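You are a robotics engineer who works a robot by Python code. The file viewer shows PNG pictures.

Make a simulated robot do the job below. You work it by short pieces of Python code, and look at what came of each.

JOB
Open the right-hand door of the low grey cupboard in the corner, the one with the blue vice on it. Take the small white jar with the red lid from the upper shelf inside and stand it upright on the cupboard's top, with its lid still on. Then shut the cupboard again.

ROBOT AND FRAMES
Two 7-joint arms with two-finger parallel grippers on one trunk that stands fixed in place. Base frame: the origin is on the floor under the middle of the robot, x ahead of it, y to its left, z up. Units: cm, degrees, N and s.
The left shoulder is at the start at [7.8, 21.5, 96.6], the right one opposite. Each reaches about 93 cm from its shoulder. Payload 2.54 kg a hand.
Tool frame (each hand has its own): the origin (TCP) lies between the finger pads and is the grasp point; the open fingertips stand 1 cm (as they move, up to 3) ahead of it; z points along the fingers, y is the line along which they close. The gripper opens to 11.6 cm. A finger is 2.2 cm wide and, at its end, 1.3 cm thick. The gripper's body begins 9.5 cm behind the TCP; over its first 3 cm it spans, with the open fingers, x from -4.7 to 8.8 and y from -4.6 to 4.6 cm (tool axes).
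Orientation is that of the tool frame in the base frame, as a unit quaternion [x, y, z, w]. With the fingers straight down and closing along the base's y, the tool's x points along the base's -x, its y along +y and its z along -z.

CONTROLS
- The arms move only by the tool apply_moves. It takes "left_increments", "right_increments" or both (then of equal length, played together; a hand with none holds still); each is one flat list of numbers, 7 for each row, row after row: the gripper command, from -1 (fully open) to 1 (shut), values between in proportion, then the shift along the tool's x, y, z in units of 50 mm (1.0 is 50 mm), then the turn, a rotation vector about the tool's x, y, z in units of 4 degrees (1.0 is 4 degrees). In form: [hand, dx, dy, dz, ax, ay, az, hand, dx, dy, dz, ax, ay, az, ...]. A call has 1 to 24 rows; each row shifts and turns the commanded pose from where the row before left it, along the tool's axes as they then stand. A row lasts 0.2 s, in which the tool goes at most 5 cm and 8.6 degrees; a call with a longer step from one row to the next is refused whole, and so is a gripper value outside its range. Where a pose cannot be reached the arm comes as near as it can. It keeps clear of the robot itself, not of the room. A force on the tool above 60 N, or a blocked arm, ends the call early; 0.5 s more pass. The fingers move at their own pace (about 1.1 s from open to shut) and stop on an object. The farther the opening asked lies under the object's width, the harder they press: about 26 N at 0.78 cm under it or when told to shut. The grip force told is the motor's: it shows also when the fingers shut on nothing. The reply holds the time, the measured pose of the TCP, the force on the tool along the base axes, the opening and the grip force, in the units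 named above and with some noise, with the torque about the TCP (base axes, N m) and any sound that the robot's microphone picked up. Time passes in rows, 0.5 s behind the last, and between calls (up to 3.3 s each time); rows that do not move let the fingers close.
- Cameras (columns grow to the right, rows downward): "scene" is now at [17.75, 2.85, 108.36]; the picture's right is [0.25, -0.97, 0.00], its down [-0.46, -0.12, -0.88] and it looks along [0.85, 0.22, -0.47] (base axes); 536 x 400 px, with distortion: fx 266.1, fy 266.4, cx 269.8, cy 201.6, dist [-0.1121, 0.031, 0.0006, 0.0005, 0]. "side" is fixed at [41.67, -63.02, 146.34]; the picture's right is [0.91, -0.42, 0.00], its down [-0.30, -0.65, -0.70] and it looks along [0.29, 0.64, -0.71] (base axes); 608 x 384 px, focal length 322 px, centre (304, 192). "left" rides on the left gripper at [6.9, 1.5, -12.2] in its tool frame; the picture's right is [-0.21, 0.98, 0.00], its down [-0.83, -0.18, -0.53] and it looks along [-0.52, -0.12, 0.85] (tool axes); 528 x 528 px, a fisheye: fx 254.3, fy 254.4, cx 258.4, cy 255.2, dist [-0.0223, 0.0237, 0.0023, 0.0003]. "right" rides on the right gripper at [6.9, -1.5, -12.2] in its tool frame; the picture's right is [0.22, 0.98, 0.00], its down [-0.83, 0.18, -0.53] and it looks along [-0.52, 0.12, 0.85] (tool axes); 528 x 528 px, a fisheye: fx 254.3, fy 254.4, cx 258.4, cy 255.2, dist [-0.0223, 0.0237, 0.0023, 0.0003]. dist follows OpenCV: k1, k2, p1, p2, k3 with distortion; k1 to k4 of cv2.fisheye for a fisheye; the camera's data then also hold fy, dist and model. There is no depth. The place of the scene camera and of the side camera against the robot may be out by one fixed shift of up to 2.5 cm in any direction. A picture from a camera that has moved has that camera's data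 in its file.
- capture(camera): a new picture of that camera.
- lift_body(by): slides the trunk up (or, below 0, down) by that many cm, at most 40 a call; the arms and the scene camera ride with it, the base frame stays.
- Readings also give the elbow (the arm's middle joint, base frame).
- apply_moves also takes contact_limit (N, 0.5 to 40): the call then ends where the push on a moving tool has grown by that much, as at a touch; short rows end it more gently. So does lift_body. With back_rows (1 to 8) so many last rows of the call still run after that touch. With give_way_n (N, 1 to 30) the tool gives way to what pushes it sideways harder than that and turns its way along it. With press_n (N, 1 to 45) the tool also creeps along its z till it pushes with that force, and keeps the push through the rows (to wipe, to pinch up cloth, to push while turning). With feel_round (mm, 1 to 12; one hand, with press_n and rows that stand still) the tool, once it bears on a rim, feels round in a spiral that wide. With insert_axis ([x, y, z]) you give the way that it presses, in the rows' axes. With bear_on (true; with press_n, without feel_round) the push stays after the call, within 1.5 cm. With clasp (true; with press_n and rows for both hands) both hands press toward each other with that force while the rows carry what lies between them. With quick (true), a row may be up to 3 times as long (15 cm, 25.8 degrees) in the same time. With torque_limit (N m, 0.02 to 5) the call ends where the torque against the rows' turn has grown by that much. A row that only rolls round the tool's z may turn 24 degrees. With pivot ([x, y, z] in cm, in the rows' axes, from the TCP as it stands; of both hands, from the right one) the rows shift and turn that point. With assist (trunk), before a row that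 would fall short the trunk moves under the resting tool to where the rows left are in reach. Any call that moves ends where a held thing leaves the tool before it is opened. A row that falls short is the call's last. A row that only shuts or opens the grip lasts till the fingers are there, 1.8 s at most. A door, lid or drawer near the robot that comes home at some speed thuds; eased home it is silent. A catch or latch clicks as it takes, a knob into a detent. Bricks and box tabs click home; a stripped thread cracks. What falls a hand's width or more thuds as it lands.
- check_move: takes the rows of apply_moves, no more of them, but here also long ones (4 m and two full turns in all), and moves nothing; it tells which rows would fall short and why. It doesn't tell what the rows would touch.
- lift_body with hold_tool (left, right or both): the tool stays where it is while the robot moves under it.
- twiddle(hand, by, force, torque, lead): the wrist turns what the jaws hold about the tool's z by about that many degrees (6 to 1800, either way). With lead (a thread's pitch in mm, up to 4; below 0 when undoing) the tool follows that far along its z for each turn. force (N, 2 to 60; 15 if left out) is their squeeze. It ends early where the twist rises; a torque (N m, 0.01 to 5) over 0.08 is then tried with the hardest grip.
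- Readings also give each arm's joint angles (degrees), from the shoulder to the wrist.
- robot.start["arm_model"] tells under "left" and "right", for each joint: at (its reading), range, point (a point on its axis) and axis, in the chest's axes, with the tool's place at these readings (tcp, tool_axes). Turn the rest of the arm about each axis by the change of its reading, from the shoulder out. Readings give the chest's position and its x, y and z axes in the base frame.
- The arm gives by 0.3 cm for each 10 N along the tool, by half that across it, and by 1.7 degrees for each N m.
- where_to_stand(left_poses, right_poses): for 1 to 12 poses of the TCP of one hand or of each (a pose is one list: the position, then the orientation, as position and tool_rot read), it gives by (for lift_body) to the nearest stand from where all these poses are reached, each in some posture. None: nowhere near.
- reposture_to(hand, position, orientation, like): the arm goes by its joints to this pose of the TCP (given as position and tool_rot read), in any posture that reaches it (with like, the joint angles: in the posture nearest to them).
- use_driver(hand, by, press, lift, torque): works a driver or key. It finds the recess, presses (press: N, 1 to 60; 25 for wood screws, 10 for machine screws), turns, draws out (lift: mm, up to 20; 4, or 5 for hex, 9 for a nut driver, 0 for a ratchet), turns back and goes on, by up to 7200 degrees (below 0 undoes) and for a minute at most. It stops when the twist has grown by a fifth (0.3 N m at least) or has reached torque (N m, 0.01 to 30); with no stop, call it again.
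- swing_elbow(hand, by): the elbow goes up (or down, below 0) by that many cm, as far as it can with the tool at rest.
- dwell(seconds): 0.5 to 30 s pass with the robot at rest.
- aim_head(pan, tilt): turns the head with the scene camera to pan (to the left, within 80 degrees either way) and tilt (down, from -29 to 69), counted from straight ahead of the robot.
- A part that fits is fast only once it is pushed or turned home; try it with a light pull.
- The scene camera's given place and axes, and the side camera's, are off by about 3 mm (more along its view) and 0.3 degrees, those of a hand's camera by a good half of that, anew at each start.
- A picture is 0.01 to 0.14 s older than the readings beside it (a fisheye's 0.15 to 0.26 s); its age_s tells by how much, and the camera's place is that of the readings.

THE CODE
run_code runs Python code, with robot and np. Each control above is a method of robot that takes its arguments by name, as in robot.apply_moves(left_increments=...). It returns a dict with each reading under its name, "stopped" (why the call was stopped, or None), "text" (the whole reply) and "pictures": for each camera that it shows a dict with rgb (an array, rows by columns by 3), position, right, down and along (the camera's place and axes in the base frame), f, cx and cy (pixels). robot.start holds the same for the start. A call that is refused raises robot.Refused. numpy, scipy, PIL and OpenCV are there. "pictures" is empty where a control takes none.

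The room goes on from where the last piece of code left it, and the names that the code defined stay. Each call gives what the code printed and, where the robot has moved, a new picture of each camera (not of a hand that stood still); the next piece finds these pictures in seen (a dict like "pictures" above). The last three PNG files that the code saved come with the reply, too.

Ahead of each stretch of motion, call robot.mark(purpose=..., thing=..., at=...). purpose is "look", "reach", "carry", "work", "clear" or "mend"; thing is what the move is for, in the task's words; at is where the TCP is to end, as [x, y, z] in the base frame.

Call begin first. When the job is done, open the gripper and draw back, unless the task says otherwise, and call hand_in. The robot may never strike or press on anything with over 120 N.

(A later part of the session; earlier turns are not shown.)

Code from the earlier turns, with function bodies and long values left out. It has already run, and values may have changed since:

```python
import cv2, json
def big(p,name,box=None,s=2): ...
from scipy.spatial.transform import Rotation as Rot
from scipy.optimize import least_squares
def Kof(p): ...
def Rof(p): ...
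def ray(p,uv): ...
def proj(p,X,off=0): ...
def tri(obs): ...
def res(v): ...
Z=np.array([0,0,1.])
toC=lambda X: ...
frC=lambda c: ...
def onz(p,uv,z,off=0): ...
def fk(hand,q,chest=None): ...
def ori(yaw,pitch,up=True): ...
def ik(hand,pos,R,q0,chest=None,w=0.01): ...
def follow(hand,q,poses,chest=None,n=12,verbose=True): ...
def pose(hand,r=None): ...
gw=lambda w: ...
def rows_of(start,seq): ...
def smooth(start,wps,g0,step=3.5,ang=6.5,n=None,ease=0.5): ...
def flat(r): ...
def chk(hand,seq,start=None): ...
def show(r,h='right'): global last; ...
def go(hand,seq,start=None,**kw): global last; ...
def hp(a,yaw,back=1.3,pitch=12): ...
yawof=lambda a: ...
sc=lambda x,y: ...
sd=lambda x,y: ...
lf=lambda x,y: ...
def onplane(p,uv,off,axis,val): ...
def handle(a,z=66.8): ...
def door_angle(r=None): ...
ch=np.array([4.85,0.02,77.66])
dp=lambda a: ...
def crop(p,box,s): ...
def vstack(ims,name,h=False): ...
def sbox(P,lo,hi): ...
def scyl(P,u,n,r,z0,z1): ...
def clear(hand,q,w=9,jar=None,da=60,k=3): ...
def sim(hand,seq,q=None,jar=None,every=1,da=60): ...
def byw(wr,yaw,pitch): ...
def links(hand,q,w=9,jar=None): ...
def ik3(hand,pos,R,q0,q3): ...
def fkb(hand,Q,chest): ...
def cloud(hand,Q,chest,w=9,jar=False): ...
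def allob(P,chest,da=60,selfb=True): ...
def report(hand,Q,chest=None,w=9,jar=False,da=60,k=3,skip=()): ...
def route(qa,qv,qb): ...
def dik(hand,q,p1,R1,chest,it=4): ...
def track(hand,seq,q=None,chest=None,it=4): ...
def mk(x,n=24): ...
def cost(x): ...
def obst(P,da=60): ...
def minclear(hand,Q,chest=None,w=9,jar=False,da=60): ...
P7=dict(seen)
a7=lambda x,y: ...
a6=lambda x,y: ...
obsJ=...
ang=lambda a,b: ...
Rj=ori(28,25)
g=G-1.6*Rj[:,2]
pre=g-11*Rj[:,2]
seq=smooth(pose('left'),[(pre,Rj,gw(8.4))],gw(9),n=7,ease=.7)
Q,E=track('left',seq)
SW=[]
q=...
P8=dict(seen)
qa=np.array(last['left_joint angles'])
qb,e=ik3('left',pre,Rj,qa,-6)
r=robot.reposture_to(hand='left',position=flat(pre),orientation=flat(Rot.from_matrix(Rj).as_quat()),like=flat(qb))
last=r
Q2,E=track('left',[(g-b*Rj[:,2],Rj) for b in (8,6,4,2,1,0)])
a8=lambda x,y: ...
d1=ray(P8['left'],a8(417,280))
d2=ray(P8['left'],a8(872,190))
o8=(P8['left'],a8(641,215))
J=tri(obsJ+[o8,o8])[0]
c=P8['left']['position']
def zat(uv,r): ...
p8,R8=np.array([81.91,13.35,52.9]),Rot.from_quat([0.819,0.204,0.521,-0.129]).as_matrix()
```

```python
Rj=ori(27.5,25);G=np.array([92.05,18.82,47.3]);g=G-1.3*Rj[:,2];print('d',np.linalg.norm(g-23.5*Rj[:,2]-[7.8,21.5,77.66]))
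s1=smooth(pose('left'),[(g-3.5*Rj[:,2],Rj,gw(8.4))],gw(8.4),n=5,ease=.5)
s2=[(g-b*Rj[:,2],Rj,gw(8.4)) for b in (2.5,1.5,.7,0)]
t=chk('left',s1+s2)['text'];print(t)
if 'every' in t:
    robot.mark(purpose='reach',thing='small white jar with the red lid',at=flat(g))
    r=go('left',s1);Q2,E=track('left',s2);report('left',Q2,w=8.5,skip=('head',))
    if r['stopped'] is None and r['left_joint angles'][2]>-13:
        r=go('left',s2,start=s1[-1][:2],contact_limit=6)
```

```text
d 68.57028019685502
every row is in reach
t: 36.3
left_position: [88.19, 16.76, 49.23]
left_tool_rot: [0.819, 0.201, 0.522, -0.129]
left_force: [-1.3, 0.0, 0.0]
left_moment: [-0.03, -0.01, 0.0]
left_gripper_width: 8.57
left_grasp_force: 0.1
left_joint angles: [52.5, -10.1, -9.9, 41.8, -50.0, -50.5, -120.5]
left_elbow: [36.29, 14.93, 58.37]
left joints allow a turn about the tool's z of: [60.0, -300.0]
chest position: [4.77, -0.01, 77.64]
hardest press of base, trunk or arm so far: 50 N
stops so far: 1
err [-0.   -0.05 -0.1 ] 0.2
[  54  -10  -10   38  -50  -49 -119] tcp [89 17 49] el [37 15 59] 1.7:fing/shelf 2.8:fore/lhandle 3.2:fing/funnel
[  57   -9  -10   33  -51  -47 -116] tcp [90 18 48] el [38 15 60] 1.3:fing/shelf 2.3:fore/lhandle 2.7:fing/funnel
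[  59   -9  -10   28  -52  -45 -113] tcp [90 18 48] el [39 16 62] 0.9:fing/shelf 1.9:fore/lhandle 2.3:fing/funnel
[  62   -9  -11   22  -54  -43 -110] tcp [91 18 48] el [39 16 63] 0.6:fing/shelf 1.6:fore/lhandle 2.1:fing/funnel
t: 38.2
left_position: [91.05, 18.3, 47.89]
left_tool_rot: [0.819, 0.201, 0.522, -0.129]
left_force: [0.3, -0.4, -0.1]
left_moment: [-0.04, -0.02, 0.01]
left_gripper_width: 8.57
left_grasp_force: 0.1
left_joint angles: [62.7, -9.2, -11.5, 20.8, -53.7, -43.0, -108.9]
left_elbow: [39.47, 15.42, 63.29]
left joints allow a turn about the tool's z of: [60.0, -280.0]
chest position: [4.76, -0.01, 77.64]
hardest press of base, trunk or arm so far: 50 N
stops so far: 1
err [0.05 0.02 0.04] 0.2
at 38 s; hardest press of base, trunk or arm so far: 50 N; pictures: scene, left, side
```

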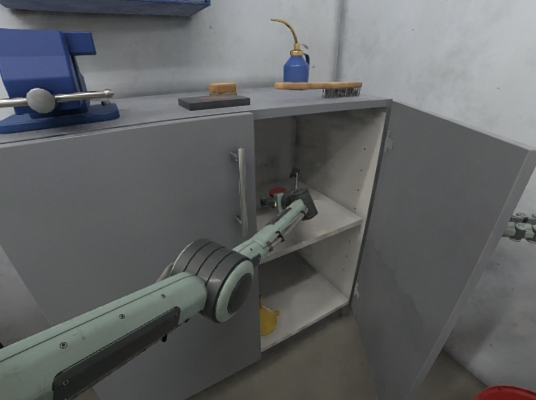

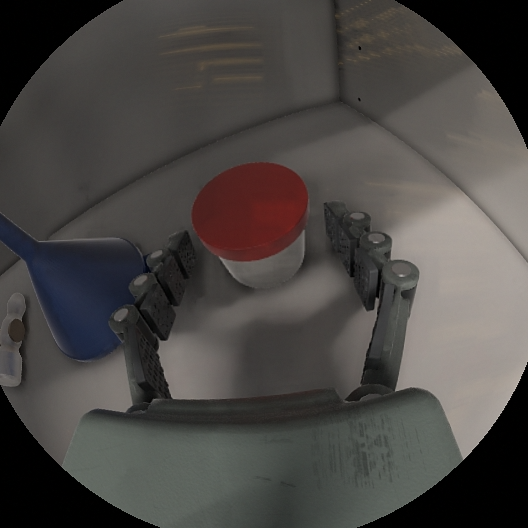

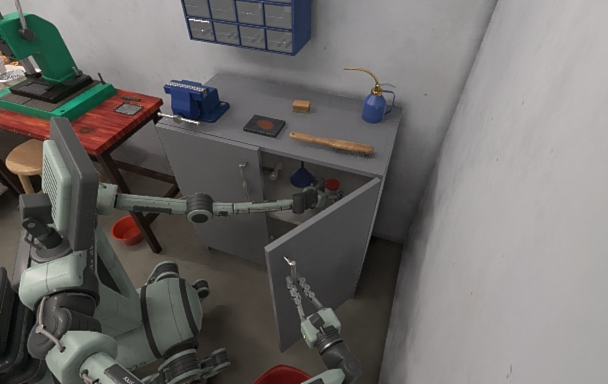

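```python
P9=dict(seen)
def lidcont(p):
    a=np.asarray(p['rgb']).astype(float);m=((a[...,0]>1.55*a[...,1])&(a[...,0]>1.55*a[...,2])&(a[...,0]>45)).astype(np.uint8)
    m[:90]=0;m[330:]=0;m[:,:140]=0;m[:,380:]=0
    cs,_=cv2.findContours(m,cv2.RETR_EXTERNAL,cv2.CHAIN_APPROX_NONE);return max(cs,key=cv2.contourArea)[:,0].astype(float)
th=np.linspace(0,2*np.pi,90,endpoint=False)
from scipy.spatial import ConvexHull
def sil(p,cn,X,rad,h,ax=Z):
    a=np.cross(ax,[1,0,0]);a/=np.linalg.norm(a);b=np.cross(ax,a)
    ring=X+rad*(np.outer(np.cos(th),a)+np.outer(np.sin(th),b));uv=proj(p,np.r_[ring,ring-h*ax]);eq=ConvexHull(uv).equations
    return (cn@eq[:,:2].T+eq[:,2]).max(1)+.5
V=[(p,lidcont(p)) for p in (P7['left'],P8['left'],P9['left'])]
s_=least_squares(lambda v:np.concatenate([sil(p,cn,v[:3],v[3],v[4]) for p,cn in V]),np.r_[J,3.05,1.1]);print(s_.x,np.sqrt(np.mean(s_.fun**2)))
LR,LH=s_.x[3:]
s9=least_squares(lambda v:sil(*V[2],v,LR,LH),J);J9=s9.x;print(J9,np.sqrt(np.mean(s9.fun**2)))
p,R=pose('left');zc=p[2]+R[2,2]*((J9-p)[:2]@R[:2,2])/(R[:2,2]@R[:2,2]);print('axis crossing z',zc,'tool',R.T@(np.r_[J9[:2],zc]-p),'lid low',J9[2]-LH)
big(P9['left'],'a.png',(140,140,390,330),5)
```

```text
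[92.23 18.96 50.3   3.11  1.09] 0.61217901373879
[92.21 18.96 50.31] 0.6201316678696032
axis crossing z 47.26884478258909 tool [-0.   -0.04  1.47] lid low 49.2243199038941
at 38 s; hardest press of base, trunk or arm so far: 50 N; pictures: a.png
```

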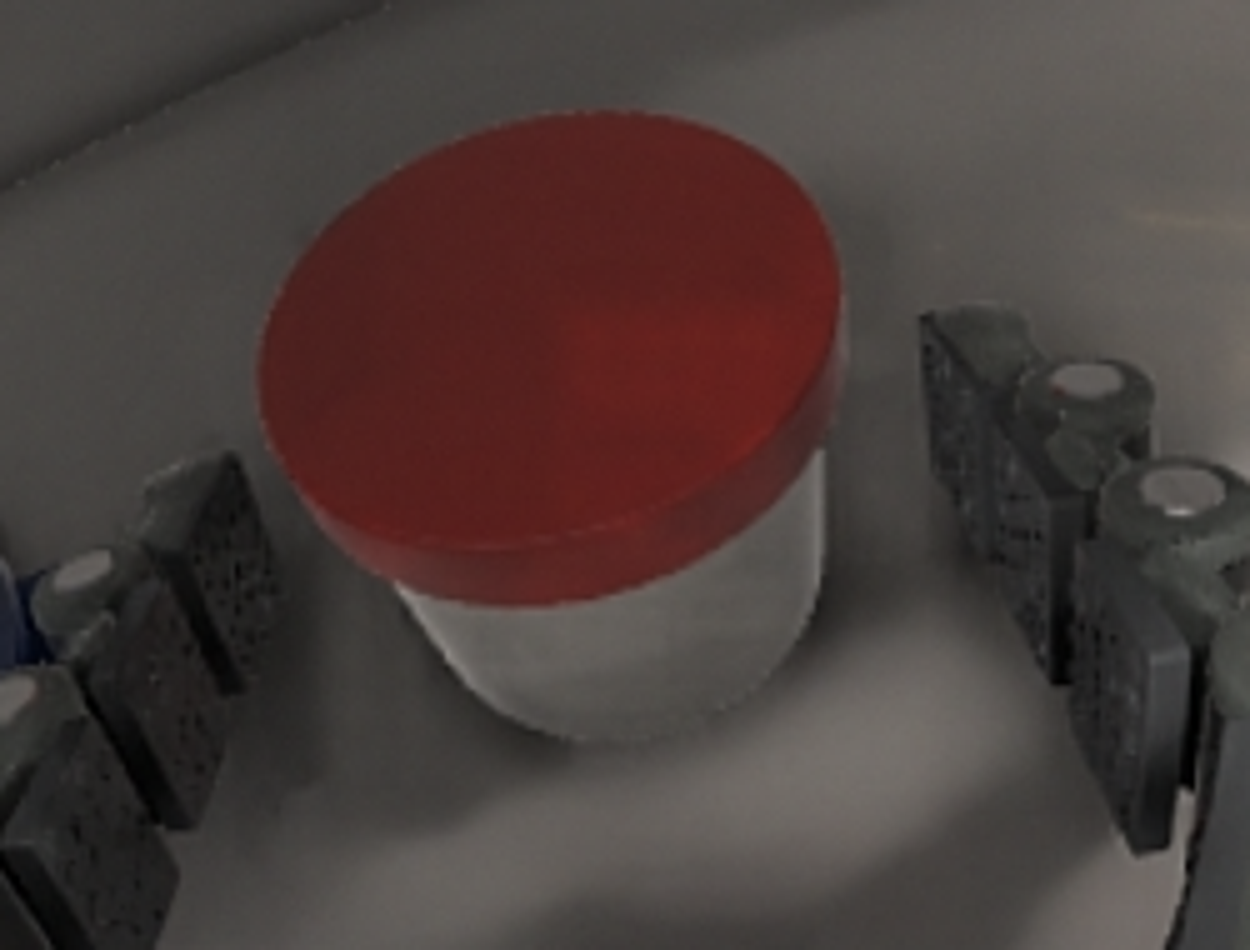

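```python
GJ=gw(4.8)
robot.mark(purpose='reach',thing='small white jar with the red lid',at=flat(g))
r=go('left',[(g,Rj,GJ)],start=(g,Rj));RGRASP=r
```

```text
t: 39.1
left_position: [91.07, 18.29, 47.86]
left_tool_rot: [0.819, 0.201, 0.521, -0.13]
left_force: [-0.5, -0.1, 0.5]
left_mean force: [-0.13, -0.26, 0.29]
left_moment: [-0.02, -0.01, 0.02]
left_gripper_width: 5.53
left_grasp_force: 16.4
left_joint angles: [62.8, -9.2, -11.5, 20.5, -53.8, -42.9, -108.7]
left_elbow: [39.43, 15.71, 63.62]
left joints allow a turn about the tool's z of: [60.0, -280.0]
chest position: [4.76, -0.01, 77.64]
hardest press of base, trunk or arm so far: 50 N
stops so far: 1
err [0.07 0.01 0.01] 0.3
at 39 s; hardest press of base, trunk or arm so far: 50 N; pictures: scene, left, side
```

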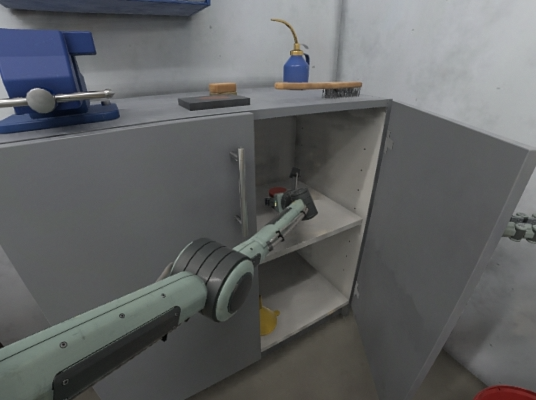

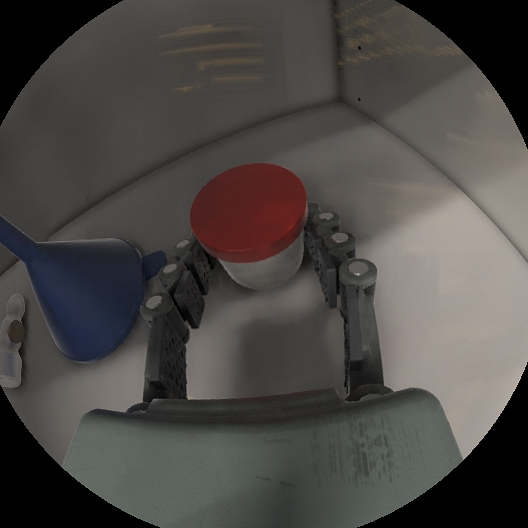

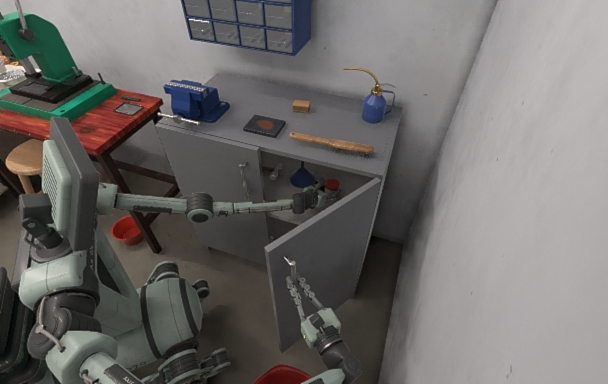

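```python
P10=dict(seen)
JT=np.array([0,0,1.47]);HJ=2.05
def jp(c,yaw):
    R=ori(yaw,25);return frC(c)-R@JT,R,GJ
qg=np.array(last['left_joint angles']);c0=toC(g+Rj@JT);print(c0)
outw=[jp([19.0,19.5,50],27),jp([16.5,9,55],22),jp([14,-6,63],15)]
sout=smooth((g,Rj),outw,GJ,step=3,ease=.3);Qo,E=track('left',sout,qg);report('left',Qo,w=5.6,jar=True,skip=('head',))
for lift in (0,10,19):
  cc=ch+[0,0,lift];s0=(sout[-1][0]+[0,0,lift],sout[-1][1])
  for (u,n,yaw) in [(-9,23,45),(-9,23,65),(-6,22,55),(-14.5,8,60),(14,20,0),(16,23,15),(17,24,30)]:
    w=[jp([13-(13-u)*.2,-6.5,max(84,66+lift)],15+(yaw-15)*.4),jp([u+(13-u)*.3,n*.4,90],yaw),jp([u,n,86],yaw),jp([u,n,80+HJ],yaw)]
    sq=smooth(s0,w,GJ,step=3,ease=.2);Q,E=track('left',sq,Qo[-1],cc)
    P,r_,nm,p,R,pp=cloud('left',Q,cc,7.5,False);D=allob(P.reshape(-1,3),cc);rr=np.tile(r_,len(Q));nn=np.array(nm*len(Q))
    o=sorted((round(float((d-rr)[nn==l].min()),1),l,k) for k,d in D.items() for l in set(nm) if (l,k)!=('fing','top'))[:4]
    print(lift,(u,n,yaw),round(E.max(),1),Q[-1].round().astype(int),' '.join(f'{a}:{b}/{c}' for a,b,c in o))
```

```text
[19.79 23.49 47.23]
[  56  -10  -10   36  -50  -48 -118] tcp [90 17 49] el [37 15 60] -0.7:jar/shelf 2.6:fore/lhandle 4.0:fore/ldoor
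[  51  -11   -9   46  -49  -52 -124] tcp [88 16 51] el [36 15 58] 0.6:jar/shelf 3.8:fore/lhandle 5.4:fore/ldoor
[  47  -12  -10   56  -47  -55 -130] tcp [86 15 52] el [34 14 56] 1.9:jar/shelf 5.1:fore/lhandle 6.2:wrist/ldoor
[  42  -13  -10   65  -45  -59 -135] tcp [83 13 53] el [32 13 54] 3.2:jar/shelf 5.6:upper/trunk 6.0:wrist/ldoor
[  39  -14  -12   73  -45  -62 -139] tcp [81 12 54] el [31 13 52] 4.1:elbow/drum 4.5:jar/shelf 4.5:upper/trunk
[  35  -15  -13   80  -44  -65 -142] tcp [78 10 56] el [29 12 51] 2.2:elbow/drum 3.4:upper/trunk 5.8:jar/shelf
[  33  -17  -15   86  -44  -68 -145] tcp [76  9 57] el [28 11 51] 0.7:elbow/drum 2.5:upper/trunk 7.2:cam/top
[  31  -18  -17   91  -44  -71 -148] tcp [73  7 59] el [26 10 50] -0.5:elbow/drum 1.7:upper/trunk 7.8:body/ldoor
[  29  -19  -19   96  -45  -74 -150] tcp [71  6 60] el [25  9 50] -1.5:elbow/drum 1.1:upper/trunk 8.1:fing/ldoor
[  28  -21  -21  100  -46  -76 -152] tcp [69  4 61] el [24  8 50] -2.2:elbow/drum 0.5:upper/trunk 8.7:fing/ldoor
[  26  -22  -24  103  -47  -79 -153] tcp [67  3 63] el [24  8 50] -2.6:elbow/drum 0.1:upper/trunk 9.4:fing/ldoor
[  26  -23  -26  105  -47  -81 -154] tcp [66  2 64] el [23  7 50] -2.9:elbow/drum -0.1:upper/trunk 10.1:fing/ldoor
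0 (-9, 23, 45) 0.0 [  61    0    2   94  -40  -95 -164] -1.4:elbow/drum 0.9:body/plate 1.0:upper/trunk 1.4:fore/ldoor
0 (-9, 23, 65) 1.5 [  67   -3   -1   78  -59  -99 -147] -1.3:elbow/drum 0.9:body/plate 1.1:upper/trunk 1.3:fore/ldoor
0 (-6, 22, 55) 0.6 [  65   -3   -3   83  -50  -97 -152] -1.3:elbow/drum 0.9:body/plate 1.1:upper/trunk 2.3:fing/plate
0 (-14.5, 8, 60) 1.7 [  55  -13   -6  113  -70 -109 -169] -1.2:elbow/drum 0.2:fing/plate 0.4:fing/vice 1.2:upper/trunk
0 (14, 20, 0) 0.0 [  69    7  -10   75    7  -78 -171] -1.3:elbow/drum -1.3:fore/ldoor -0.2:body/brush 0.4:fore/top
0 (16, 23, 15) 0.0 [  74   -6   -1   61  -20  -72 -165] -1.1:elbow/drum 0.3:body/brush 0.5:neck/brush 1.0:fore/lhandle
0 (17, 24, 30) 0.0 [  83   -8   -8   42  -33  -72 -143] -1.1:elbow/drum 0.3:body/brush 0.5:neck/brush 1.2:upper/trunk
10 (-9, 23, 45) 0.0 [  48   -1    3   99  -40  -87 -160] -1.8:elbow/drum 0.8:upper/trunk 0.9:body/plate 2.3:fing/plate
10 (-9, 23, 65) 0.0 [  55   -1   -4   83  -56  -96 -140] -1.6:elbow/drum 0.9:body/plate 1.0:upper/trunk 2.4:body/top
10 (-6, 22, 55) 0.0 [  52   -3   -4   88  -50  -92 -146] -1.6:elbow/drum 0.9:body/plate 0.9:upper/trunk 2.3:fing/plate
10 (-14.5, 8, 60) 0.0 [  39   -7  -11  118  -64 -108 -157] -1.6:elbow/drum 0.2:fing/plate 0.4:fing/vice 0.9:upper/trunk
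10 (14, 20, 0) 0.0 [  56    6   -9   80    5  -71 -172] -1.6:elbow/drum -0.2:body/brush 0.3:fore/ldoor 0.8:upper/trunk
10 (16, 23, 15) 0.0 [  62   -7   -1   66  -22  -66 -164] -1.4:elbow/drum 0.3:body/brush 0.5:neck/brush 1.0:upper/trunk
10 (17, 24, 30) 0.0 [  70   -8   -7   49  -37  -68 -141] -1.1:elbow/drum 0.3:body/brush 0.5:neck/brush 1.2:upper/trunk
19 (-9, 23, 45) 0.0 [  37   -3    5   99  -42  -78 -154] -2.9:elbow/drum -0.0:upper/trunk 0.9:body/plate 1.8:fore/drum
19 (-9, 23, 65) 0.0 [  45   -3   -1   83  -58  -89 -133] -2.7:elbow/drum 0.2:upper/trunk 0.9:body/plate 1.9:upper/drum
19 (-6, 22, 55) 0.0 [  42   -5   -1   88  -53  -84 -140] -2.6:elbow/drum 0.2:upper/trunk 0.9:body/plate 2.0:upper/drum
19 (-14.5, 8, 60) 0.0 [  25   -9  -10  118  -64  -98 -147] -2.8:elbow/drum 0.0:upper/trunk 0.2:fing/plate 0.4:fing/vice
19 (14, 20, 0) 0.0 [  47    6   -8   80    3  -62 -172] -2.4:elbow/drum -0.2:body/brush 0.2:upper/trunk 0.9:fing/brush
19 (16, 23, 15) 0.0 [  53   -7    0   66  -24  -58 -161] -1.8:elbow/drum 0.3:body/brush 0.5:neck/brush 0.8:upper/trunk
19 (17, 24, 30) 0.0 [  62   -9   -6   50  -41  -61 -136] -0.9:elbow/drum 0.3:body/brush 0.5:neck/brush 1.4:upper/trunk
at 39 s; hardest press of base, trunk or arm so far: 50 N; pictures: none, as the robot has not moved
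```

```python
def summ(Q,cc=None,w=5.6,k=5):
    cc=ch if cc is None else cc
    P,r_,nm,p,R,pp=cloud('left',Q,cc,w,False);D=allob(P.reshape(-1,3),cc);rr=np.tile(r_,len(Q));nn=np.array(nm*len(Q))
    o=sorted((round(float((d-rr)[nn==l].min()),1),l,k_) for k_,d in D.items() for l in set(nm) if (l,k_) not in(('fing','top'),('fing','shelf'),('body','shelf'),('body','plate'),('body','top'),('fing','plate')))[:k]
    return ' '.join(f'{a}:{b}/{c}' for a,b,c in o)
for uo,yo in [(14,10),(18,5),(21,0),(18,12)]:
  for (u,n,yaw) in [(-6,21.5,55),(-5,21,65)]:
    w=[jp([19.3,20,50.3],26),jp([(19+uo)/2,8,58],(22+yo)/2),jp([uo,-3,69],yo),jp([uo-1,-4.5,82],yo+3),jp([uo-7,0,91],yo+15),jp([u+4,n-7,90],yaw-8),jp([u,n,85],yaw),jp([u,n,80+HJ],yaw)]
    sq=smooth((g,Rj),w,GJ,step=3,ease=.2);Q,E=track('left',sq,qg)
    print(uo,yo,(u,n,yaw),round(E.max(),1),Q[-1].round().astype(int),summ(Q),'|',chk('left',sq[1::2])['text'][:120])
```

```text
14 10 (-6, 21.5, 55) 0.0 [  65   -2   -5   84  -49  -99 -151] 0.2:elbow/drum 2.1:upper/trunk 2.5:fore/ldoor 2.5:fore/lhandle 3.5:neck/plate | every row is in reach
14 10 (-5, 21, 65) 0.0 [  69   -3   -8   73  -56 -103 -141] 0.2:elbow/drum 1.4:fore/lhandle 2.1:upper/trunk 2.6:fore/ldoor 3.3:fing/block | every row is in reach
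18 5 (-6, 21.5, 55) 0.0 [  65   -1   -6   84  -48 -100 -151] 1.5:elbow/drum 2.3:fore/ldoor 2.5:fore/lhandle 2.9:upper/trunk 3.5:neck/plate | every row is in reach
18 5 (-5, 21, 65) 0.0 [  70   -2   -9   73  -54 -104 -141] 1.4:fore/lhandle 1.5:elbow/drum 2.4:fore/ldoor 2.9:upper/trunk 3.3:fing/block | every row is in reach
21 0 (-6, 21.5, 55) 0.0 [  65    0   -7   84  -47 -101 -150] 2.2:fore/ldoor 2.5:fore/lhandle 2.7:elbow/drum 3.5:neck/plate 3.6:upper/trunk | every row is in reach
21 0 (-5, 21, 65) 0.0 [  70   -2  -10   73  -53 -104 -140] 1.5:fore/lhandle 2.3:fore/ldoor 2.7:elbow/drum 3.3:fing/block 3.5:neck/plate | every row is in reach
18 12 (-6, 21.5, 55) 0.0 [  65    0   -7   84  -46 -101 -150] 1.8:elbow/drum 2.2:fore/ldoor 2.5:fore/lhandle 2.9:upper/trunk 3.5:neck/plate | every row is in reach
18 12 (-5, 21, 65) 0.0 [  70   -1  -11   73  -53 -104 -140] 1.5:fore/lhandle 1.8:elbow/drum 2.3:fore/ldoor 2.9:upper/trunk 3.3:fing/block | every row is in reach
at 39 s; hardest press of base, trunk or arm so far: 50 N; pictures: scene, side
```

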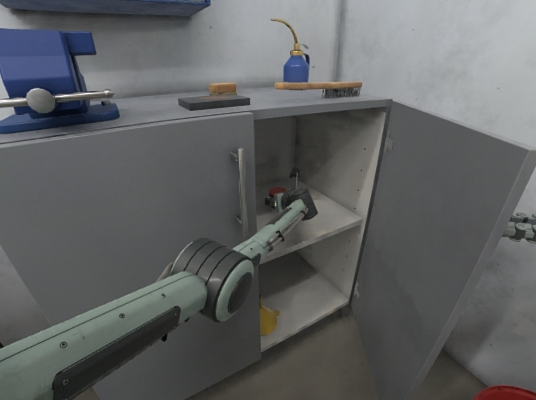

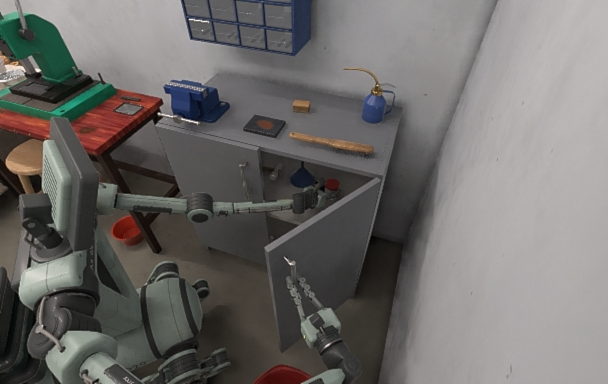

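```python
w=[jp([19.4,20.5,50.3],26),jp([19.7,8,58],13),jp([20,-3.5,69],3),jp([19,-5,81],6),jp([15,-2.5,90],14)]
seq=smooth((g,Rj),w,GJ,n=22,ease=.6);Q,E=track('left',seq,qg);print(summ(Q));report('left',Q[14:],w=5.6,jar=True,skip=('head',))
rw=rows_of((g,Rj),seq);print(np.linalg.norm(rw[:,1:4],axis=1).max()*5)
t=chk('left',seq,start=(g,Rj))['text'];print(t)
if 'every' in t and minclear('left',Q[5:],w=5.6,jar=True)>2:
    robot.mark(purpose='carry',thing='small white jar with the red lid',at=flat(jp([-6.5,21.5,80+HJ],55)[0]))
    r=go('left',seq,start=(g,Rj));cmd=seq[-1][:2]
```

```text
2.0:fore/lhandle 2.2:elbow/drum 3.2:upper/trunk 3.4:fore/ldoor 3.8:fing/funnel
[  49  -23  -20   97  -31  -89 -163] tcp [71 -1 76] el [33  7 58] 2.7:jar/top 5.6:upper/trunk 6.4:jar/brush
[  53  -23  -20   96  -30  -93 -162] tcp [70 -1 79] el [35  7 60] 2.5:jar/top 5.8:jar/brush 6.6:upper/trunk
[  58  -23  -20   94  -30  -96 -162] tcp [70 -1 82] el [36  7 62] 2.9:jar/top 5.9:jar/brush 7.4:upper/trunk
[  62  -23  -19   93  -30  -99 -161] tcp [70  0 84] el [37  7 64] 3.5:jar/top 5.7:jar/brush 8.1:upper/trunk
[  65  -23  -18   91  -31 -101 -161] tcp [69  1 86] el [38  7 66] 4.3:jar/top 5.3:jar/brush 8.5:upper/trunk
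[  67  -23  -17   91  -32 -103 -161] tcp [69  2 88] el [38  7 67] 5.0:jar/brush 5.2:jar/top 8.9:upper/trunk
[  70  -22  -16   90  -32 -104 -162] tcp [69  3 90] el [39  8 68] 5.0:jar/brush 6.1:jar/top 9.2:upper/trunk
[  71  -22  -15   89  -32 -105 -162] tcp [69  4 91] el [39  8 69] 5.2:jar/brush 6.8:jar/top 9.4:upper/trunk
3.6462324211830928
every row is in reach
t: 43.9
left_position: [69.0, 3.51, 90.68]
left_tool_rot: [0.837, 0.104, 0.533, -0.067]
left_force: [-0.4, -0.2, -0.1]
left_moment: [0.0, 0.01, -0.01]
left_gripper_width: 5.53
left_grasp_force: 20.0
left_joint angles: [77.1, -9.0, -29.4, 89.1, -13.3, -110.8, -147.3]
left_elbow: [41.43, 15.18, 71.58]
left joints allow a turn about the tool's z of: [70.0, -330.0]
chest position: [4.91, 0.07, 77.71]
hardest press of base, trunk or arm so far: 50 N
stops so far: 1
err [-0.06 -0.17  0.06] 0.2
at 44 s; hardest press of base, trunk or arm so far: 50 N; pictures: scene, left, side
```

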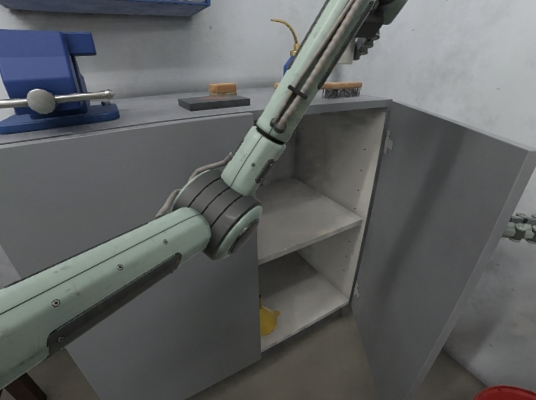

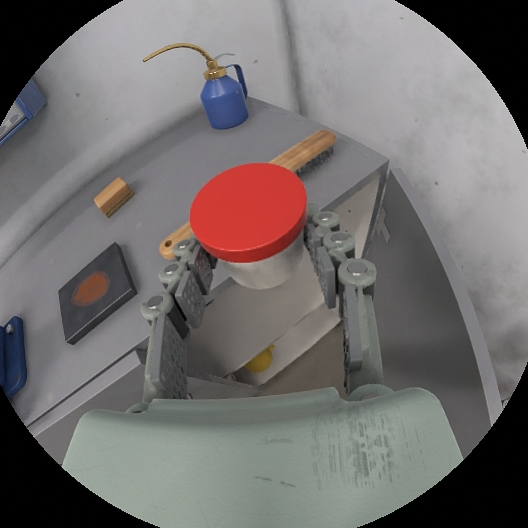

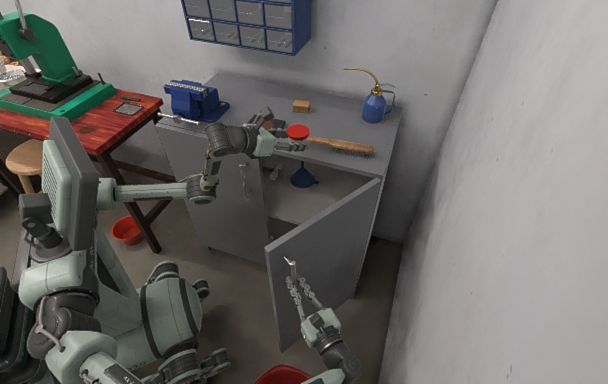

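```python
P11=dict(seen);qa=np.array(last['left_joint angles'])
def plw(u,n,yaw): return [jp([u+(15-u)*.25,n-(n+2.5)*.3,89],yaw-(yaw-14)*.2),jp([u,n,84.5],yaw),jp([u,n,80+HJ],yaw)]
for (u,n,yaw) in [(-6,21.5,55),(-9,22,65),(-12,20,70),(-14,13,60),(-14,8,70),(-14,7,80),(7.5,17,5),(13,18,-5)]:
    sq=smooth(cmd,plw(u,n,yaw),GJ,step=3,ease=.2);Q,E=track('left',sq,qa)
    print((u,n,yaw),round(E.max(),1),Q[-1].round().astype(int),summ(Q,w=7.5))
    q2,e=ik3('left',*cmd,qa,-15);Q,E=track('left',sq,q2);print('    tucked',round(E.max(),1),Q[-1].round().astype(int),summ(Q,w=7.5))
for lift in (10,18):
  cc=ch+[0,0,lift];q=qa;qr=np.array(last['right_joint angles']);pr=pose('right')
  for l in np.linspace(0,lift,10): q,e=dik('left',q,*cmd,ch+[0,0,l]);qr,er=dik('right',qr,*pr,ch+[0,0,l])
  print(lift,q.round(),qr.round(),er);report('right',qr,cc,w=1.2,skip=('rdoor',))
  for (u,n,yaw) in [(-6,21.5,55),(-5,21.5,45),(-9,22,65)]:
    sq=smooth(cmd,plw(u,n,yaw),GJ,step=3,ease=.2);Q,E=track('left',sq,q,cc)
    print('  ',(u,n,yaw),round(E.max(),1),Q[-1].round().astype(int),summ(Q,cc,w=7.5))
```

```text
(-6, 21.5, 55) 0.0 [  68   13  -22   84  -29 -109 -139] -0.6:elbow/ldoor 0.2:fore/ldoor 2.1:fore/top 3.4:fing/block 3.5:fing/brush
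    tucked 0.0 [  65    0   -7   84  -47 -100 -150] 2.3:fore/ldoor 2.9:fore/lhandle 3.4:fing/block 3.5:fing/brush 3.5:neck/plate
(-9, 22, 65) 0.0 [  68    9  -17   79  -42 -110 -140] -0.0:fore/ldoor 0.6:elbow/ldoor 1.8:fore/top 3.5:neck/plate 3.7:fing/brush
    tucked 0.0 [  67    1   -7   79  -53 -104 -145] 1.2:fore/ldoor 2.8:fore/lhandle 3.0:fore/top 3.4:elbow/ldoor 3.5:neck/plate
(-12, 20, 70) 0.0 [  66    4  -11   84  -53 -111 -145] 1.3:fore/ldoor 2.3:elbow/ldoor 2.8:fing/vice 3.2:fore/top 3.5:neck/plate
    tucked 0.0 [  65    2   -9   84  -56 -109 -146] 1.7:fore/ldoor 2.8:fing/vice 3.2:elbow/ldoor 3.4:fore/lhandle 3.5:fore/top
(-14, 13, 60) 0.0 [  58   -3   -7  106  -58 -111 -162] 0.8:fing/vice 2.4:body/ldoor 4.4:fing/brush 4.9:body/vice 5.0:neck/ldoor
    tucked 0.0 [  58   -3   -7  106  -58 -111 -162] 0.8:fing/vice 2.4:body/ldoor 4.4:fing/brush 4.9:body/vice 5.0:neck/ldoor
(-14, 8, 70) 0.0 [  58  -11   -9  104  -75 -114 -160] 0.9:fing/vice 2.6:fing/ldoor 2.9:body/ldoor 5.1:fing/brush 6.3:neck/ldoor
    tucked 0.0 [  58  -11   -9  104  -75 -114 -160] 0.9:fing/vice 2.6:fing/ldoor 2.9:body/ldoor 5.1:fing/brush 6.3:neck/ldoor
(-14, 7, 80) 0.0 [  59  -14   -7   96  -85 -114 -155] 1.7:fing/ldoor 2.1:fing/vice 2.7:body/ldoor 5.1:fing/brush 6.2:neck/ldoor
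    tucked 0.0 [  59  -14   -7   96  -85 -114 -155] 1.7:fing/ldoor 2.1:fing/vice 2.7:body/ldoor 5.1:fing/brush 6.2:neck/ldoor
(7.5, 17, 5) 0.0 [  63   11  -12   92    6  -89 -166] -0.3:fing/brush 0.3:fore/ldoor 0.4:elbow/ldoor 2.2:fore/top 3.2:fing/block
    tucked 0.0 [  62    5   -6   92    0  -89 -172] -0.3:fing/brush 1.1:fore/ldoor 2.4:elbow/ldoor 3.0:fore/top 3.2:fing/block
(13, 18, -5) 0.0 [  67   11  -13   81   16  -80 -172] -1.7:fore/ldoor -0.7:fing/brush -0.3:elbow/ldoor -0.0:fore/top 0.8:body/brush
    tucked 0.0 [  67   11  -13   81   16  -80 -172] -1.7:fore/ldoor -0.7:fing/brush -0.3:elbow/ldoor -0.0:fore/top 0.8:body/brush
10 [  63.   -5.  -34.   98.  -16. -107. -143.] [  93.   51. -138.   64. -154.  -91.   51.] 1.20162016161053e-07
[  93   51 -138   64 -154  -91   51] tcp [ 57 -25  67] el [ 31 -48  87] 8.5:wrist/wall 9.9:elbow/bench 18.8:upper/head
   (-6, 21.5, 55) 0.0 [  56   15  -24   89  -29 -105 -131] 0.2:elbow/ldoor 1.2:fore/ldoor 3.0:fore/top 3.4:fing/block 3.5:fing/brush
   (-5, 21.5, 45) 0.0 [  53   17  -21   95  -22 -100 -137] 0.2:elbow/ldoor 1.2:fore/ldoor 2.5:fing/block 3.1:fore/top 3.1:fore/vice
   (-9, 22, 65) 0.0 [  57   14  -22   84  -36 -109 -129] 0.5:elbow/ldoor 0.7:fore/ldoor 2.4:fore/top 3.5:neck/plate 3.7:fing/brush
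18 [  53.   -2.  -38.  101.  -19. -101. -139.] [  80.   45. -136.   51. -151.  -95.   45.] 1.5360767791030622e-06
[  80   45 -136   51 -151  -95   45] tcp [ 57 -25  67] el [ 33 -45  90] 8.4:wrist/wall 13.7:elbow/bench 18.4:upper/head
   (-6, 21.5, 55) 0.0 [  48   16  -25   89  -30 -100 -125] 2.0:elbow/ldoor 2.7:fore/ldoor 3.4:fing/block 3.4:fore/vice 3.5:fing/brush
   (-5, 21.5, 45) 0.0 [  44   19  -23   95  -24  -94 -130] 1.9:elbow/ldoor 2.5:fing/block 2.7:fore/ldoor 2.7:fore/vice 3.5:fing/brush
   (-9, 22, 65) 0.0 [  50   16  -25   85  -35 -105 -121] 1.6:elbow/ldoor 2.1:fore/ldoor 2.9:fore/vice 3.0:elbow/vice 3.5:neck/plate
at 44 s; hardest press of base, trunk or arm so far: 50 N; pictures: none, as the robot has not moved
```

```python
for (u,n,yaw) in [(-6,21,55),(-7,21,48),(-9,21,55),(-5,21,50),(-9,21,45)]:
    f=jp([u,n,80+HJ],yaw)
    for q3 in (-10,-3,5):
        q,e=ik3('left',f[0],f[1],np.array([65,0,-7,84,-47,-100,-150.]),q3);print((u,n,yaw),q.round().astype(int),fk('left',q,ch)[2][3].round(1),summ(q[None],w=7.5,k=4))
mid=jp([-5,15,88],53)
sq=smooth(cmd,[jp([4,7,90],35),mid],GJ,n=10,ease=.6);Q,E=track('left',sq,qa);report('left',Q[1::2],w=5.6,jar=True,skip=('head',))
for q3 in (-30,-25,-15,-5,0,5):
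    q,e=ik3('left',*mid[:2],Q[-1],q3);print(q.round().astype(int),fk('left',q,ch)[2][3].round(1),summ(q[None],k=3))
```

```text
(-6, 21, 55) [  65    2  -10   85  -44 -103 -149] [40.4 22.5 64.8] 2.1:fore/ldoor 3.3:fore/lhandle 3.5:fing/block 3.5:neck/plate
(-6, 21, 55) [  65   -4   -3   85  -52  -98 -153] [40.2 19.  64.4] 2.7:fore/lhandle 3.1:fore/ldoor 3.5:fing/block 3.5:neck/plate
(-6, 21, 55) [  65  -11    5   85  -60  -92 -157] [39.8 15.  64.7] 3.0:fore/lhandle 3.5:fing/block 3.5:neck/plate 4.3:fore/ldoor
(-7, 21, 48) [  63    6  -10   92  -35 -103 -153] [39.7 25.1 63.5] 1.7:fore/ldoor 2.4:elbow/ldoor 3.5:neck/plate 3.6:fore/top
(-7, 21, 48) [  62    0   -3   92  -43  -99 -159] [39.7 21.1 63. ] 2.7:fore/ldoor 3.5:neck/plate 4.4:fing/block 4.5:fore/top
(-7, 21, 48) [  62   -8    5   92  -51  -92 -164] [39.4 16.5 63.2] 3.5:neck/plate 4.0:fore/ldoor 4.1:fore/lhandle 4.4:fing/block
(-9, 21, 55) [  63    6  -10   90  -41 -105 -151] [39.9 24.7 63.8] 1.6:fore/ldoor 2.6:elbow/ldoor 3.5:fore/top 3.5:neck/plate
(-9, 21, 55) [  63   -1   -3   90  -49 -100 -156] [39.8 20.9 63.3] 2.6:fore/ldoor 3.5:neck/plate 4.1:fore/lhandle 4.4:fore/top
(-9, 21, 55) [  63   -9    5   90  -58  -94 -161] [39.5 16.4 63.6] 3.5:neck/plate 3.7:fore/lhandle 3.8:fore/ldoor 5.0:neck/top
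(-5, 21, 50) [  64    3  -10   87  -39 -102 -151] [40.2 23.1 64.4] 2.2:fore/ldoor 2.7:fing/block 3.5:elbow/ldoor 3.5:neck/plate
(-5, 21, 50) [  64   -3   -3   87  -47  -97 -156] [40.1 19.4 64. ] 2.7:fing/block 3.1:fore/lhandle 3.2:fore/ldoor 3.5:neck/plate
(-5, 21, 50) [  64  -11    5   87  -55  -91 -160] [39.6 15.2 64.3] 2.7:fing/block 3.2:fore/lhandle 3.5:neck/plate 4.3:fore/ldoor
(-9, 21, 45) [  61   11  -10   97  -29 -105 -155] [39.  27.8 62.8] 1.1:elbow/ldoor 1.1:fore/ldoor 3.0:fore/top 3.5:neck/plate
(-9, 21, 45) [  60    3   -3   97  -37 -100 -161] [39.2 23.5 62.1] 2.2:fore/ldoor 3.5:neck/plate 3.9:elbow/ldoor 4.0:fore/top
(-9, 21, 45) [  60   -5    5   97  -46  -94 -168] [39.2 18.4 62.2] 3.5:fore/ldoor 3.5:neck/plate 5.0:neck/top 5.2:body/ldoor
[  77   -6  -29   90  -15 -113 -147] tcp [69  7 91] el [42 17 72] 3.3:jar/brush 6.1:jar/top 6.5:elbow/ldoor
[  75   -5  -25   91  -24 -115 -151] tcp [68 13 91] el [42 18 71] 1.6:jar/brush 5.9:jar/top 6.0:jar/plate
[  74   -3  -21   91  -33 -115 -153] tcp [68 20 91] el [42 19 70] 4.0:jar/brush 4.3:jar/plate 5.2:elbow/ldoor
[  73    0  -19   89  -38 -115 -152] tcp [68 26 90] el [42 21 69] 3.3:jar/plate 3.6:elbow/ldoor 4.8:jar/top
[  72    3  -18   88  -40 -115 -150] tcp [68 29 89] el [42 23 69] 2.4:jar/plate 2.5:elbow/ldoor 3.9:jar/top
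[  74    9  -26   87  -31 -115 -143] [41.7 26.3 69.9] 0.2:elbow/ldoor 3.1:fore/ldoor 5.1:elbow/top
[  73    7  -22   88  -35 -115 -146] [41.8 24.8 69.4] 1.2:elbow/ldoor 4.2:fore/ldoor 6.2:elbow/top
[  72    0  -15   88  -44 -113 -153] [41.7 21.2 68.5] 3.7:elbow/ldoor 5.7:fore/lhandle 6.1:fore/ldoor
[  70   -9   -5   88  -56 -105 -159] [41.  15.9 67.7] 6.1:fore/lhandle 8.0:elbow/ldoor 8.4:body/ldoor
[  70  -14    0   88  -61 -101 -162] [40.4 13.2 67.8] 7.1:fore/lhandle 8.4:body/ldoor 8.7:elbow/lhandle
[  70  -18    5   88  -66  -97 -164] [39.8 10.7 68.2] 8.3:fore/lhandle 8.4:body/ldoor 9.0:fing/brush
at 44 s; hardest press of base, trunk or arm so far: 50 N; pictures: none, as the robot has not moved
```

```python
SP=(-7.5,21.5,52)
fin=jp([SP[0],SP[1],80+HJ],SP[2]);hov=jp([SP[0],SP[1],87],SP[2])
qb,e=ik3('left',*hov[:2],np.array([65,0,-7,84,-47,-100,-150.]),7)
Q=np.linspace(qa,qb,11);report('left',Q,w=5.6,jar=True,skip=('head',))
upT=Rj.T@Z;tilt=np.degrees(np.arccos(np.clip((fkb('left',Q,ch)[1]@upT)[:,2],-1,1)));print(tilt)
Q2,E=track('left',smooth(hov[:2],[fin],GJ,n=4),qb);print(Q2[-1].round(),summ(Q2,w=7.5))
if tilt.max()<10 and minclear('left',Q[:-1],w=5.6,jar=True)>2.5:
    robot.mark(purpose='carry',thing='small white jar with the red lid',at=flat(fin[0]))
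    r=robot.reposture_to(hand='left',position=flat(hov[0]),orientation=flat(Rot.from_matrix(hov[1]).as_quat()),like=flat(qb));last=r;print(r['text'])
```

```text
[  77   -9  -29   89  -13 -111 -147] tcp [69  3 91] el [42 15 72] 5.4:jar/brush 6.9:jar/top 7.4:elbow/lhandle
[  76   -9  -26   89  -18 -109 -149] tcp [70  6 91] el [42 15 71] 4.0:jar/brush 6.9:jar/top 7.5:elbow/lhandle
[  76   -9  -22   88  -22 -107 -151] tcp [71  9 92] el [42 15 71] 3.2:jar/brush 7.4:jar/top 7.6:elbow/lhandle
[  75   -9  -18   88  -26 -106 -152] tcp [71 13 92] el [42 15 71] 3.2:jar/brush 7.7:jar/top 7.8:elbow/lhandle
[  74   -9  -15   87  -31 -104 -154] tcp [72 16 92] el [42 15 70] 3.3:jar/brush 7.5:jar/plate 7.8:fore/lhandle
[  74   -9  -11   87  -35 -102 -156] tcp [72 19 92] el [41 15 70] 3.5:jar/brush 6.4:jar/plate 7.4:fore/lhandle
[  73   -9   -8   87  -39 -100 -157] tcp [72 23 92] el [41 16 70] 4.7:jar/brush 5.6:jar/plate 6.9:fore/lhandle
[  72  -10   -4   86  -44  -99 -159] tcp [72 26 91] el [41 16 69] 4.9:jar/plate 6.4:fore/lhandle 6.4:jar/top
[  72  -10    0   86  -48  -97 -161] tcp [72 29 90] el [41 16 69] 4.1:jar/plate 5.4:jar/top 5.8:fore/lhandle
[  71  -10    3   85  -53  -95 -162] tcp [71 33 89] el [41 16 68] 3.6:jar/plate 4.3:jar/top 5.3:fore/lhandle
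[  70  -10    7   85  -57  -94 -164] tcp [71 36 88] el [41 16 68] 2.9:jar/top 3.5:jar/plate 4.8:fore/lhandle
[0.   1.95 3.52 4.66 5.36 5.62 5.41 4.74 3.61 2.03 0.  ]
[  63.  -10.    7.   89.  -57.  -91. -162.] 3.5:fore/lhandle 3.5:neck/plate 3.9:fore/ldoor 4.8:fing/block 5.0:neck/top
t: 46.0
left_position: [70.69, 35.74, 87.64]
left_tool_rot: [0.759, 0.371, 0.481, -0.235]
left_force: [-0.3, -0.4, -0.7]
left_moment: [-0.05, -0.04, -0.01]
left_gripper_width: 5.53
left_grasp_force: 20.6
left_joint angles: [70.5, -8.6, 5.9, 84.5, -55.7, -94.5, -163.1]
left_elbow: [41.04, 16.56, 67.99]
right_position: [56.75, -25.27, 66.85]
right_tool_rot: [0.487, 0.515, 0.485, -0.512]
right_force: [5.3, 2.6, -0.2]
right_moment: [-0.08, 0.08, -0.04]
right_gripper_width: 1.16
right_grasp_force: 26.0
right_joint angles: [107.6, 56.5, -139.1, 72.1, -157.0, -87.6, 61.4]
right_elbow: [27.37, -50.28, 82.55]
trunk travel left (down, up): [-1.3, 27.6]
chest position: [4.92, 0.07, 77.71]
chest axes: [[1.0, 0.0, -0.0007], [0.0, 1.0, 0.0], [0.0007, 0.0, 1.0]]
head pan, tilt: [14.6, 28.3]
hardest press of base, trunk or arm so far: 50 N
stops so far: 1
at 46 s; hardest press of base, trunk or arm so far: 50 N; pictures: scene, left, side
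```

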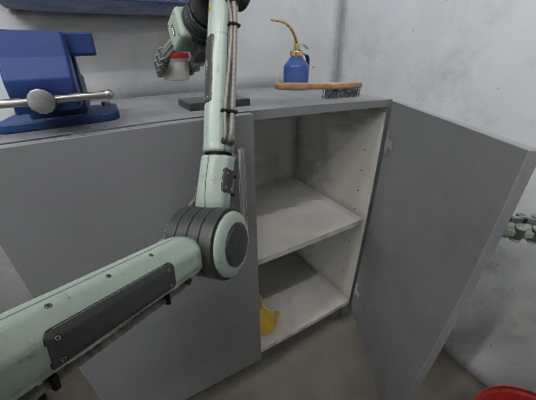

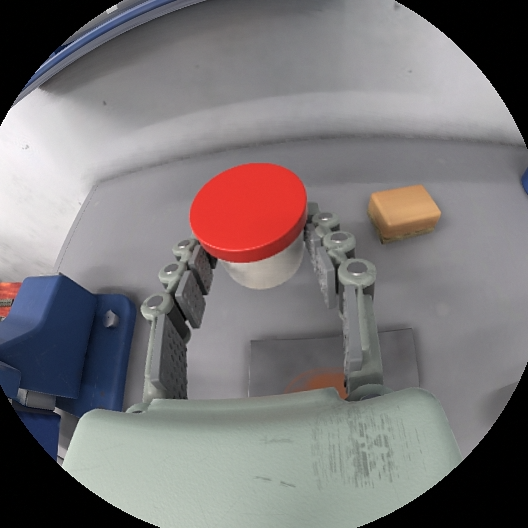

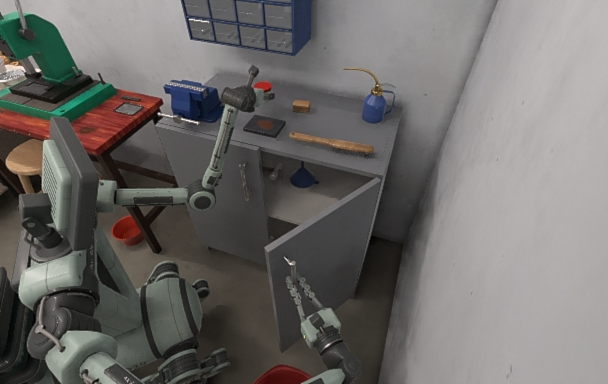

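```python
P12=dict(seen)
print('plate back',toC(onz(P12['left'],(250,340),81.4)),toC(onz(P12['left'],(411,329),81.4)))
zs_=[86.5,86,85.5,85,84.5,84,83.5,83.1,82.8,82.55,82.35,82.15,81.95,81.75,81.55,81.35]
seq=[jp([SP[0],SP[1],z],SP[2]) for z in zs_]
robot.mark(purpose='carry',thing='small white jar with the red lid',at=flat(fin[0]))
r=go('left',seq,start=hov[:2],contact_limit=3);print(summ(np.array([r['left_joint angles']])))
big(robot.capture(camera='scene')['pictures']['scene'],'a.png',(130,30,280,140),8)
```

```text
plate back [-9.19 16.28 81.4 ] [ 2.64 16.21 81.4 ]
t: 49.3
left_position: [70.76, 35.93, 82.96]
left_tool_rot: [0.759, 0.371, 0.481, -0.235]
left_force: [0.4, 0.1, 0.5]
left_moment: [0.03, -0.04, 0.0]
left_gripper_width: 5.53
left_grasp_force: 20.9
left_joint angles: [63.7, -6.2, 2.6, 88.4, -52.4, -94.7, -159.6]
left_elbow: [39.88, 17.75, 63.88]
left joints allow a turn about the tool's z of: [80.0, -340.0]
chest position: [4.83, 0.16, 77.55]
hardest press of base, trunk or arm so far: 50 N
stops so far: 1
stopped in row 14 (left hand): the force on the tool changed by as much as was asked; the commanded pose now lies on the row's line, as far along as the tool got
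err [0.02 0.11 0.99] 0.3
3.3:fore/ldoor 3.6:fore/lhandle 3.9:neck/plate 5.1:fore/top 5.4:neck/top
at 49 s; hardest press of base, trunk or arm so far: 50 N; pictures: scene, left, side, a.png
```

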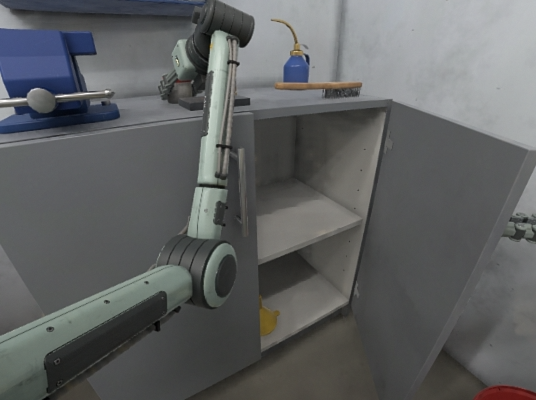

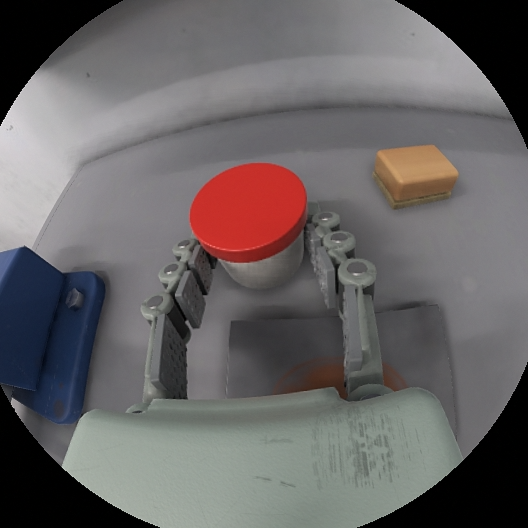

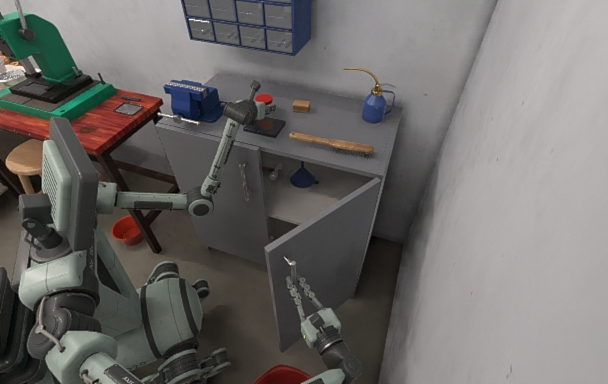

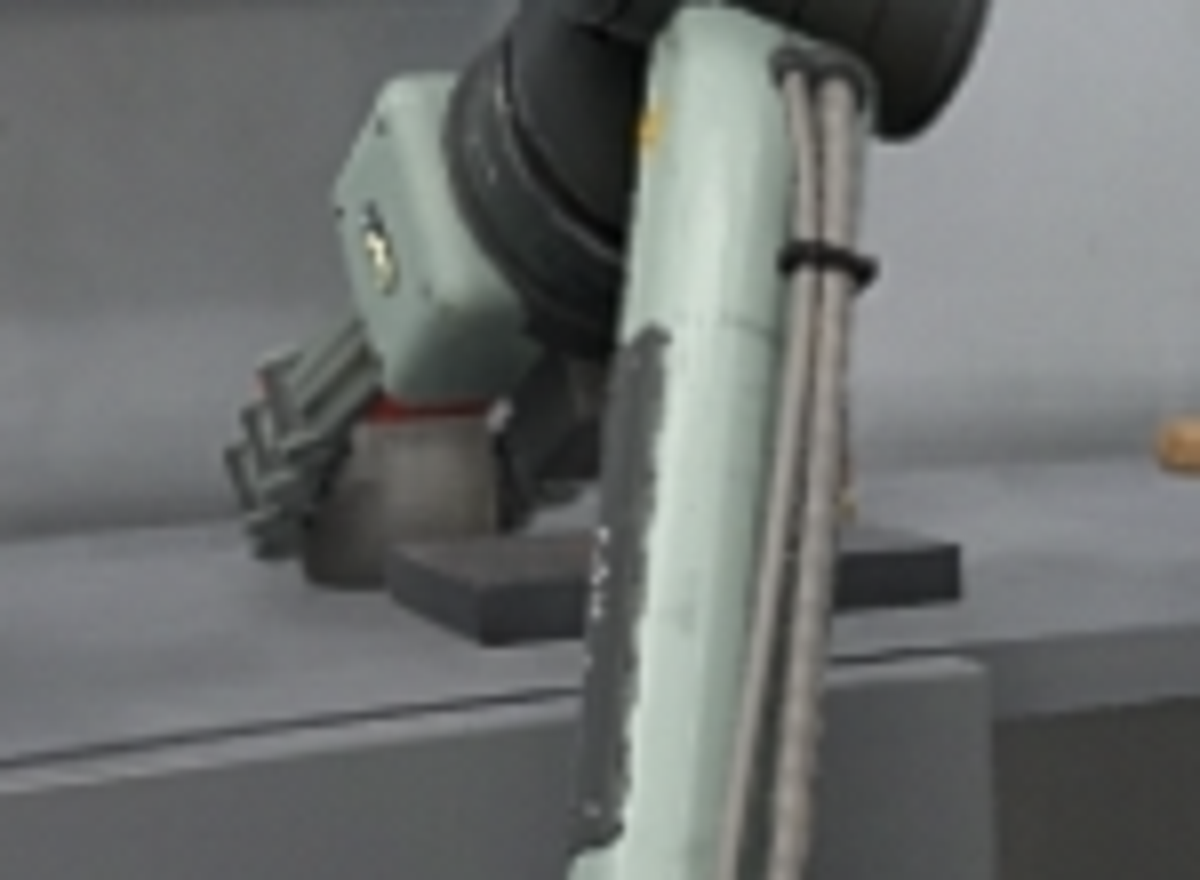

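```python
p,R=pose('left');go_=gw(8.4)
back=p-12*R[:,2]+np.array([0,0,.5])
seq=[(p,R,go_)]+smooth((p,R),[(back,R,go_)],go_,n=7,ease=.7)
Q,E=track('left',seq);report('left',Q[1::2],w=8.4,skip=('head',))
q,e=ik3('left',back,R,Q[-1],-20);print(q.round(),summ(q[None],w=8.4))
t=chk('left',seq)['text'];print(t)
if 'every' in t:
    robot.mark(purpose='clear',thing='small white jar with the red lid',at=flat(back))
    r=go('left',seq)
```

```text
[  64   -7    2   89  -53  -96 -160] tcp [70 35 83] el [40 17 64] 1.4:fing/top 1.7:body/plate 3.9:fore/lhandle
[  65   -9    0   92  -56 -100 -162] tcp [68 32 85] el [40 16 65] 2.4:fing/plate 3.2:fing/top 5.3:fore/lhandle
[  66  -12   -3   95  -59 -105 -164] tcp [66 29 87] el [40 14 66] 3.8:fing/plate 5.3:fing/top 7.1:body/ldoor
[  68  -13   -5   96  -61 -108 -165] tcp [64 27 89] el [40 13 66] 5.1:fing/plate 6.6:fing/top 8.4:body/ldoor
[  68.   -3.  -16.   96.  -49. -115. -157.] 5.5:elbow/ldoor 6.8:fore/lhandle 7.9:body/ldoor 8.1:fing/brush 8.8:fore/ldoor
every row is in reach
t: 51.8
left_position: [64.07, 27.3, 88.76]
left_tool_rot: [0.759, 0.371, 0.481, -0.235]
left_force: [0.0, 0.2, -0.1]
left_moment: [-0.01, 0.02, 0.04]
left_gripper_width: 8.42
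left_grasp_force: 0.1
left_joint angles: [68.0, -12.9, -5.6, 95.4, -60.3, -108.3, -164.4]
left_elbow: [40.07, 13.78, 66.52]
left joints allow a turn about the tool's z of: [10.0, -340.0]
chest position: [4.83, 0.16, 77.54]
hardest press of base, trunk or arm so far: 50 N
stops so far: 1
err [-0.02 -0.07  0.18] 0.0
at 52 s; hardest press of base, trunk or arm so far: 50 N; pictures: scene, left, side
```

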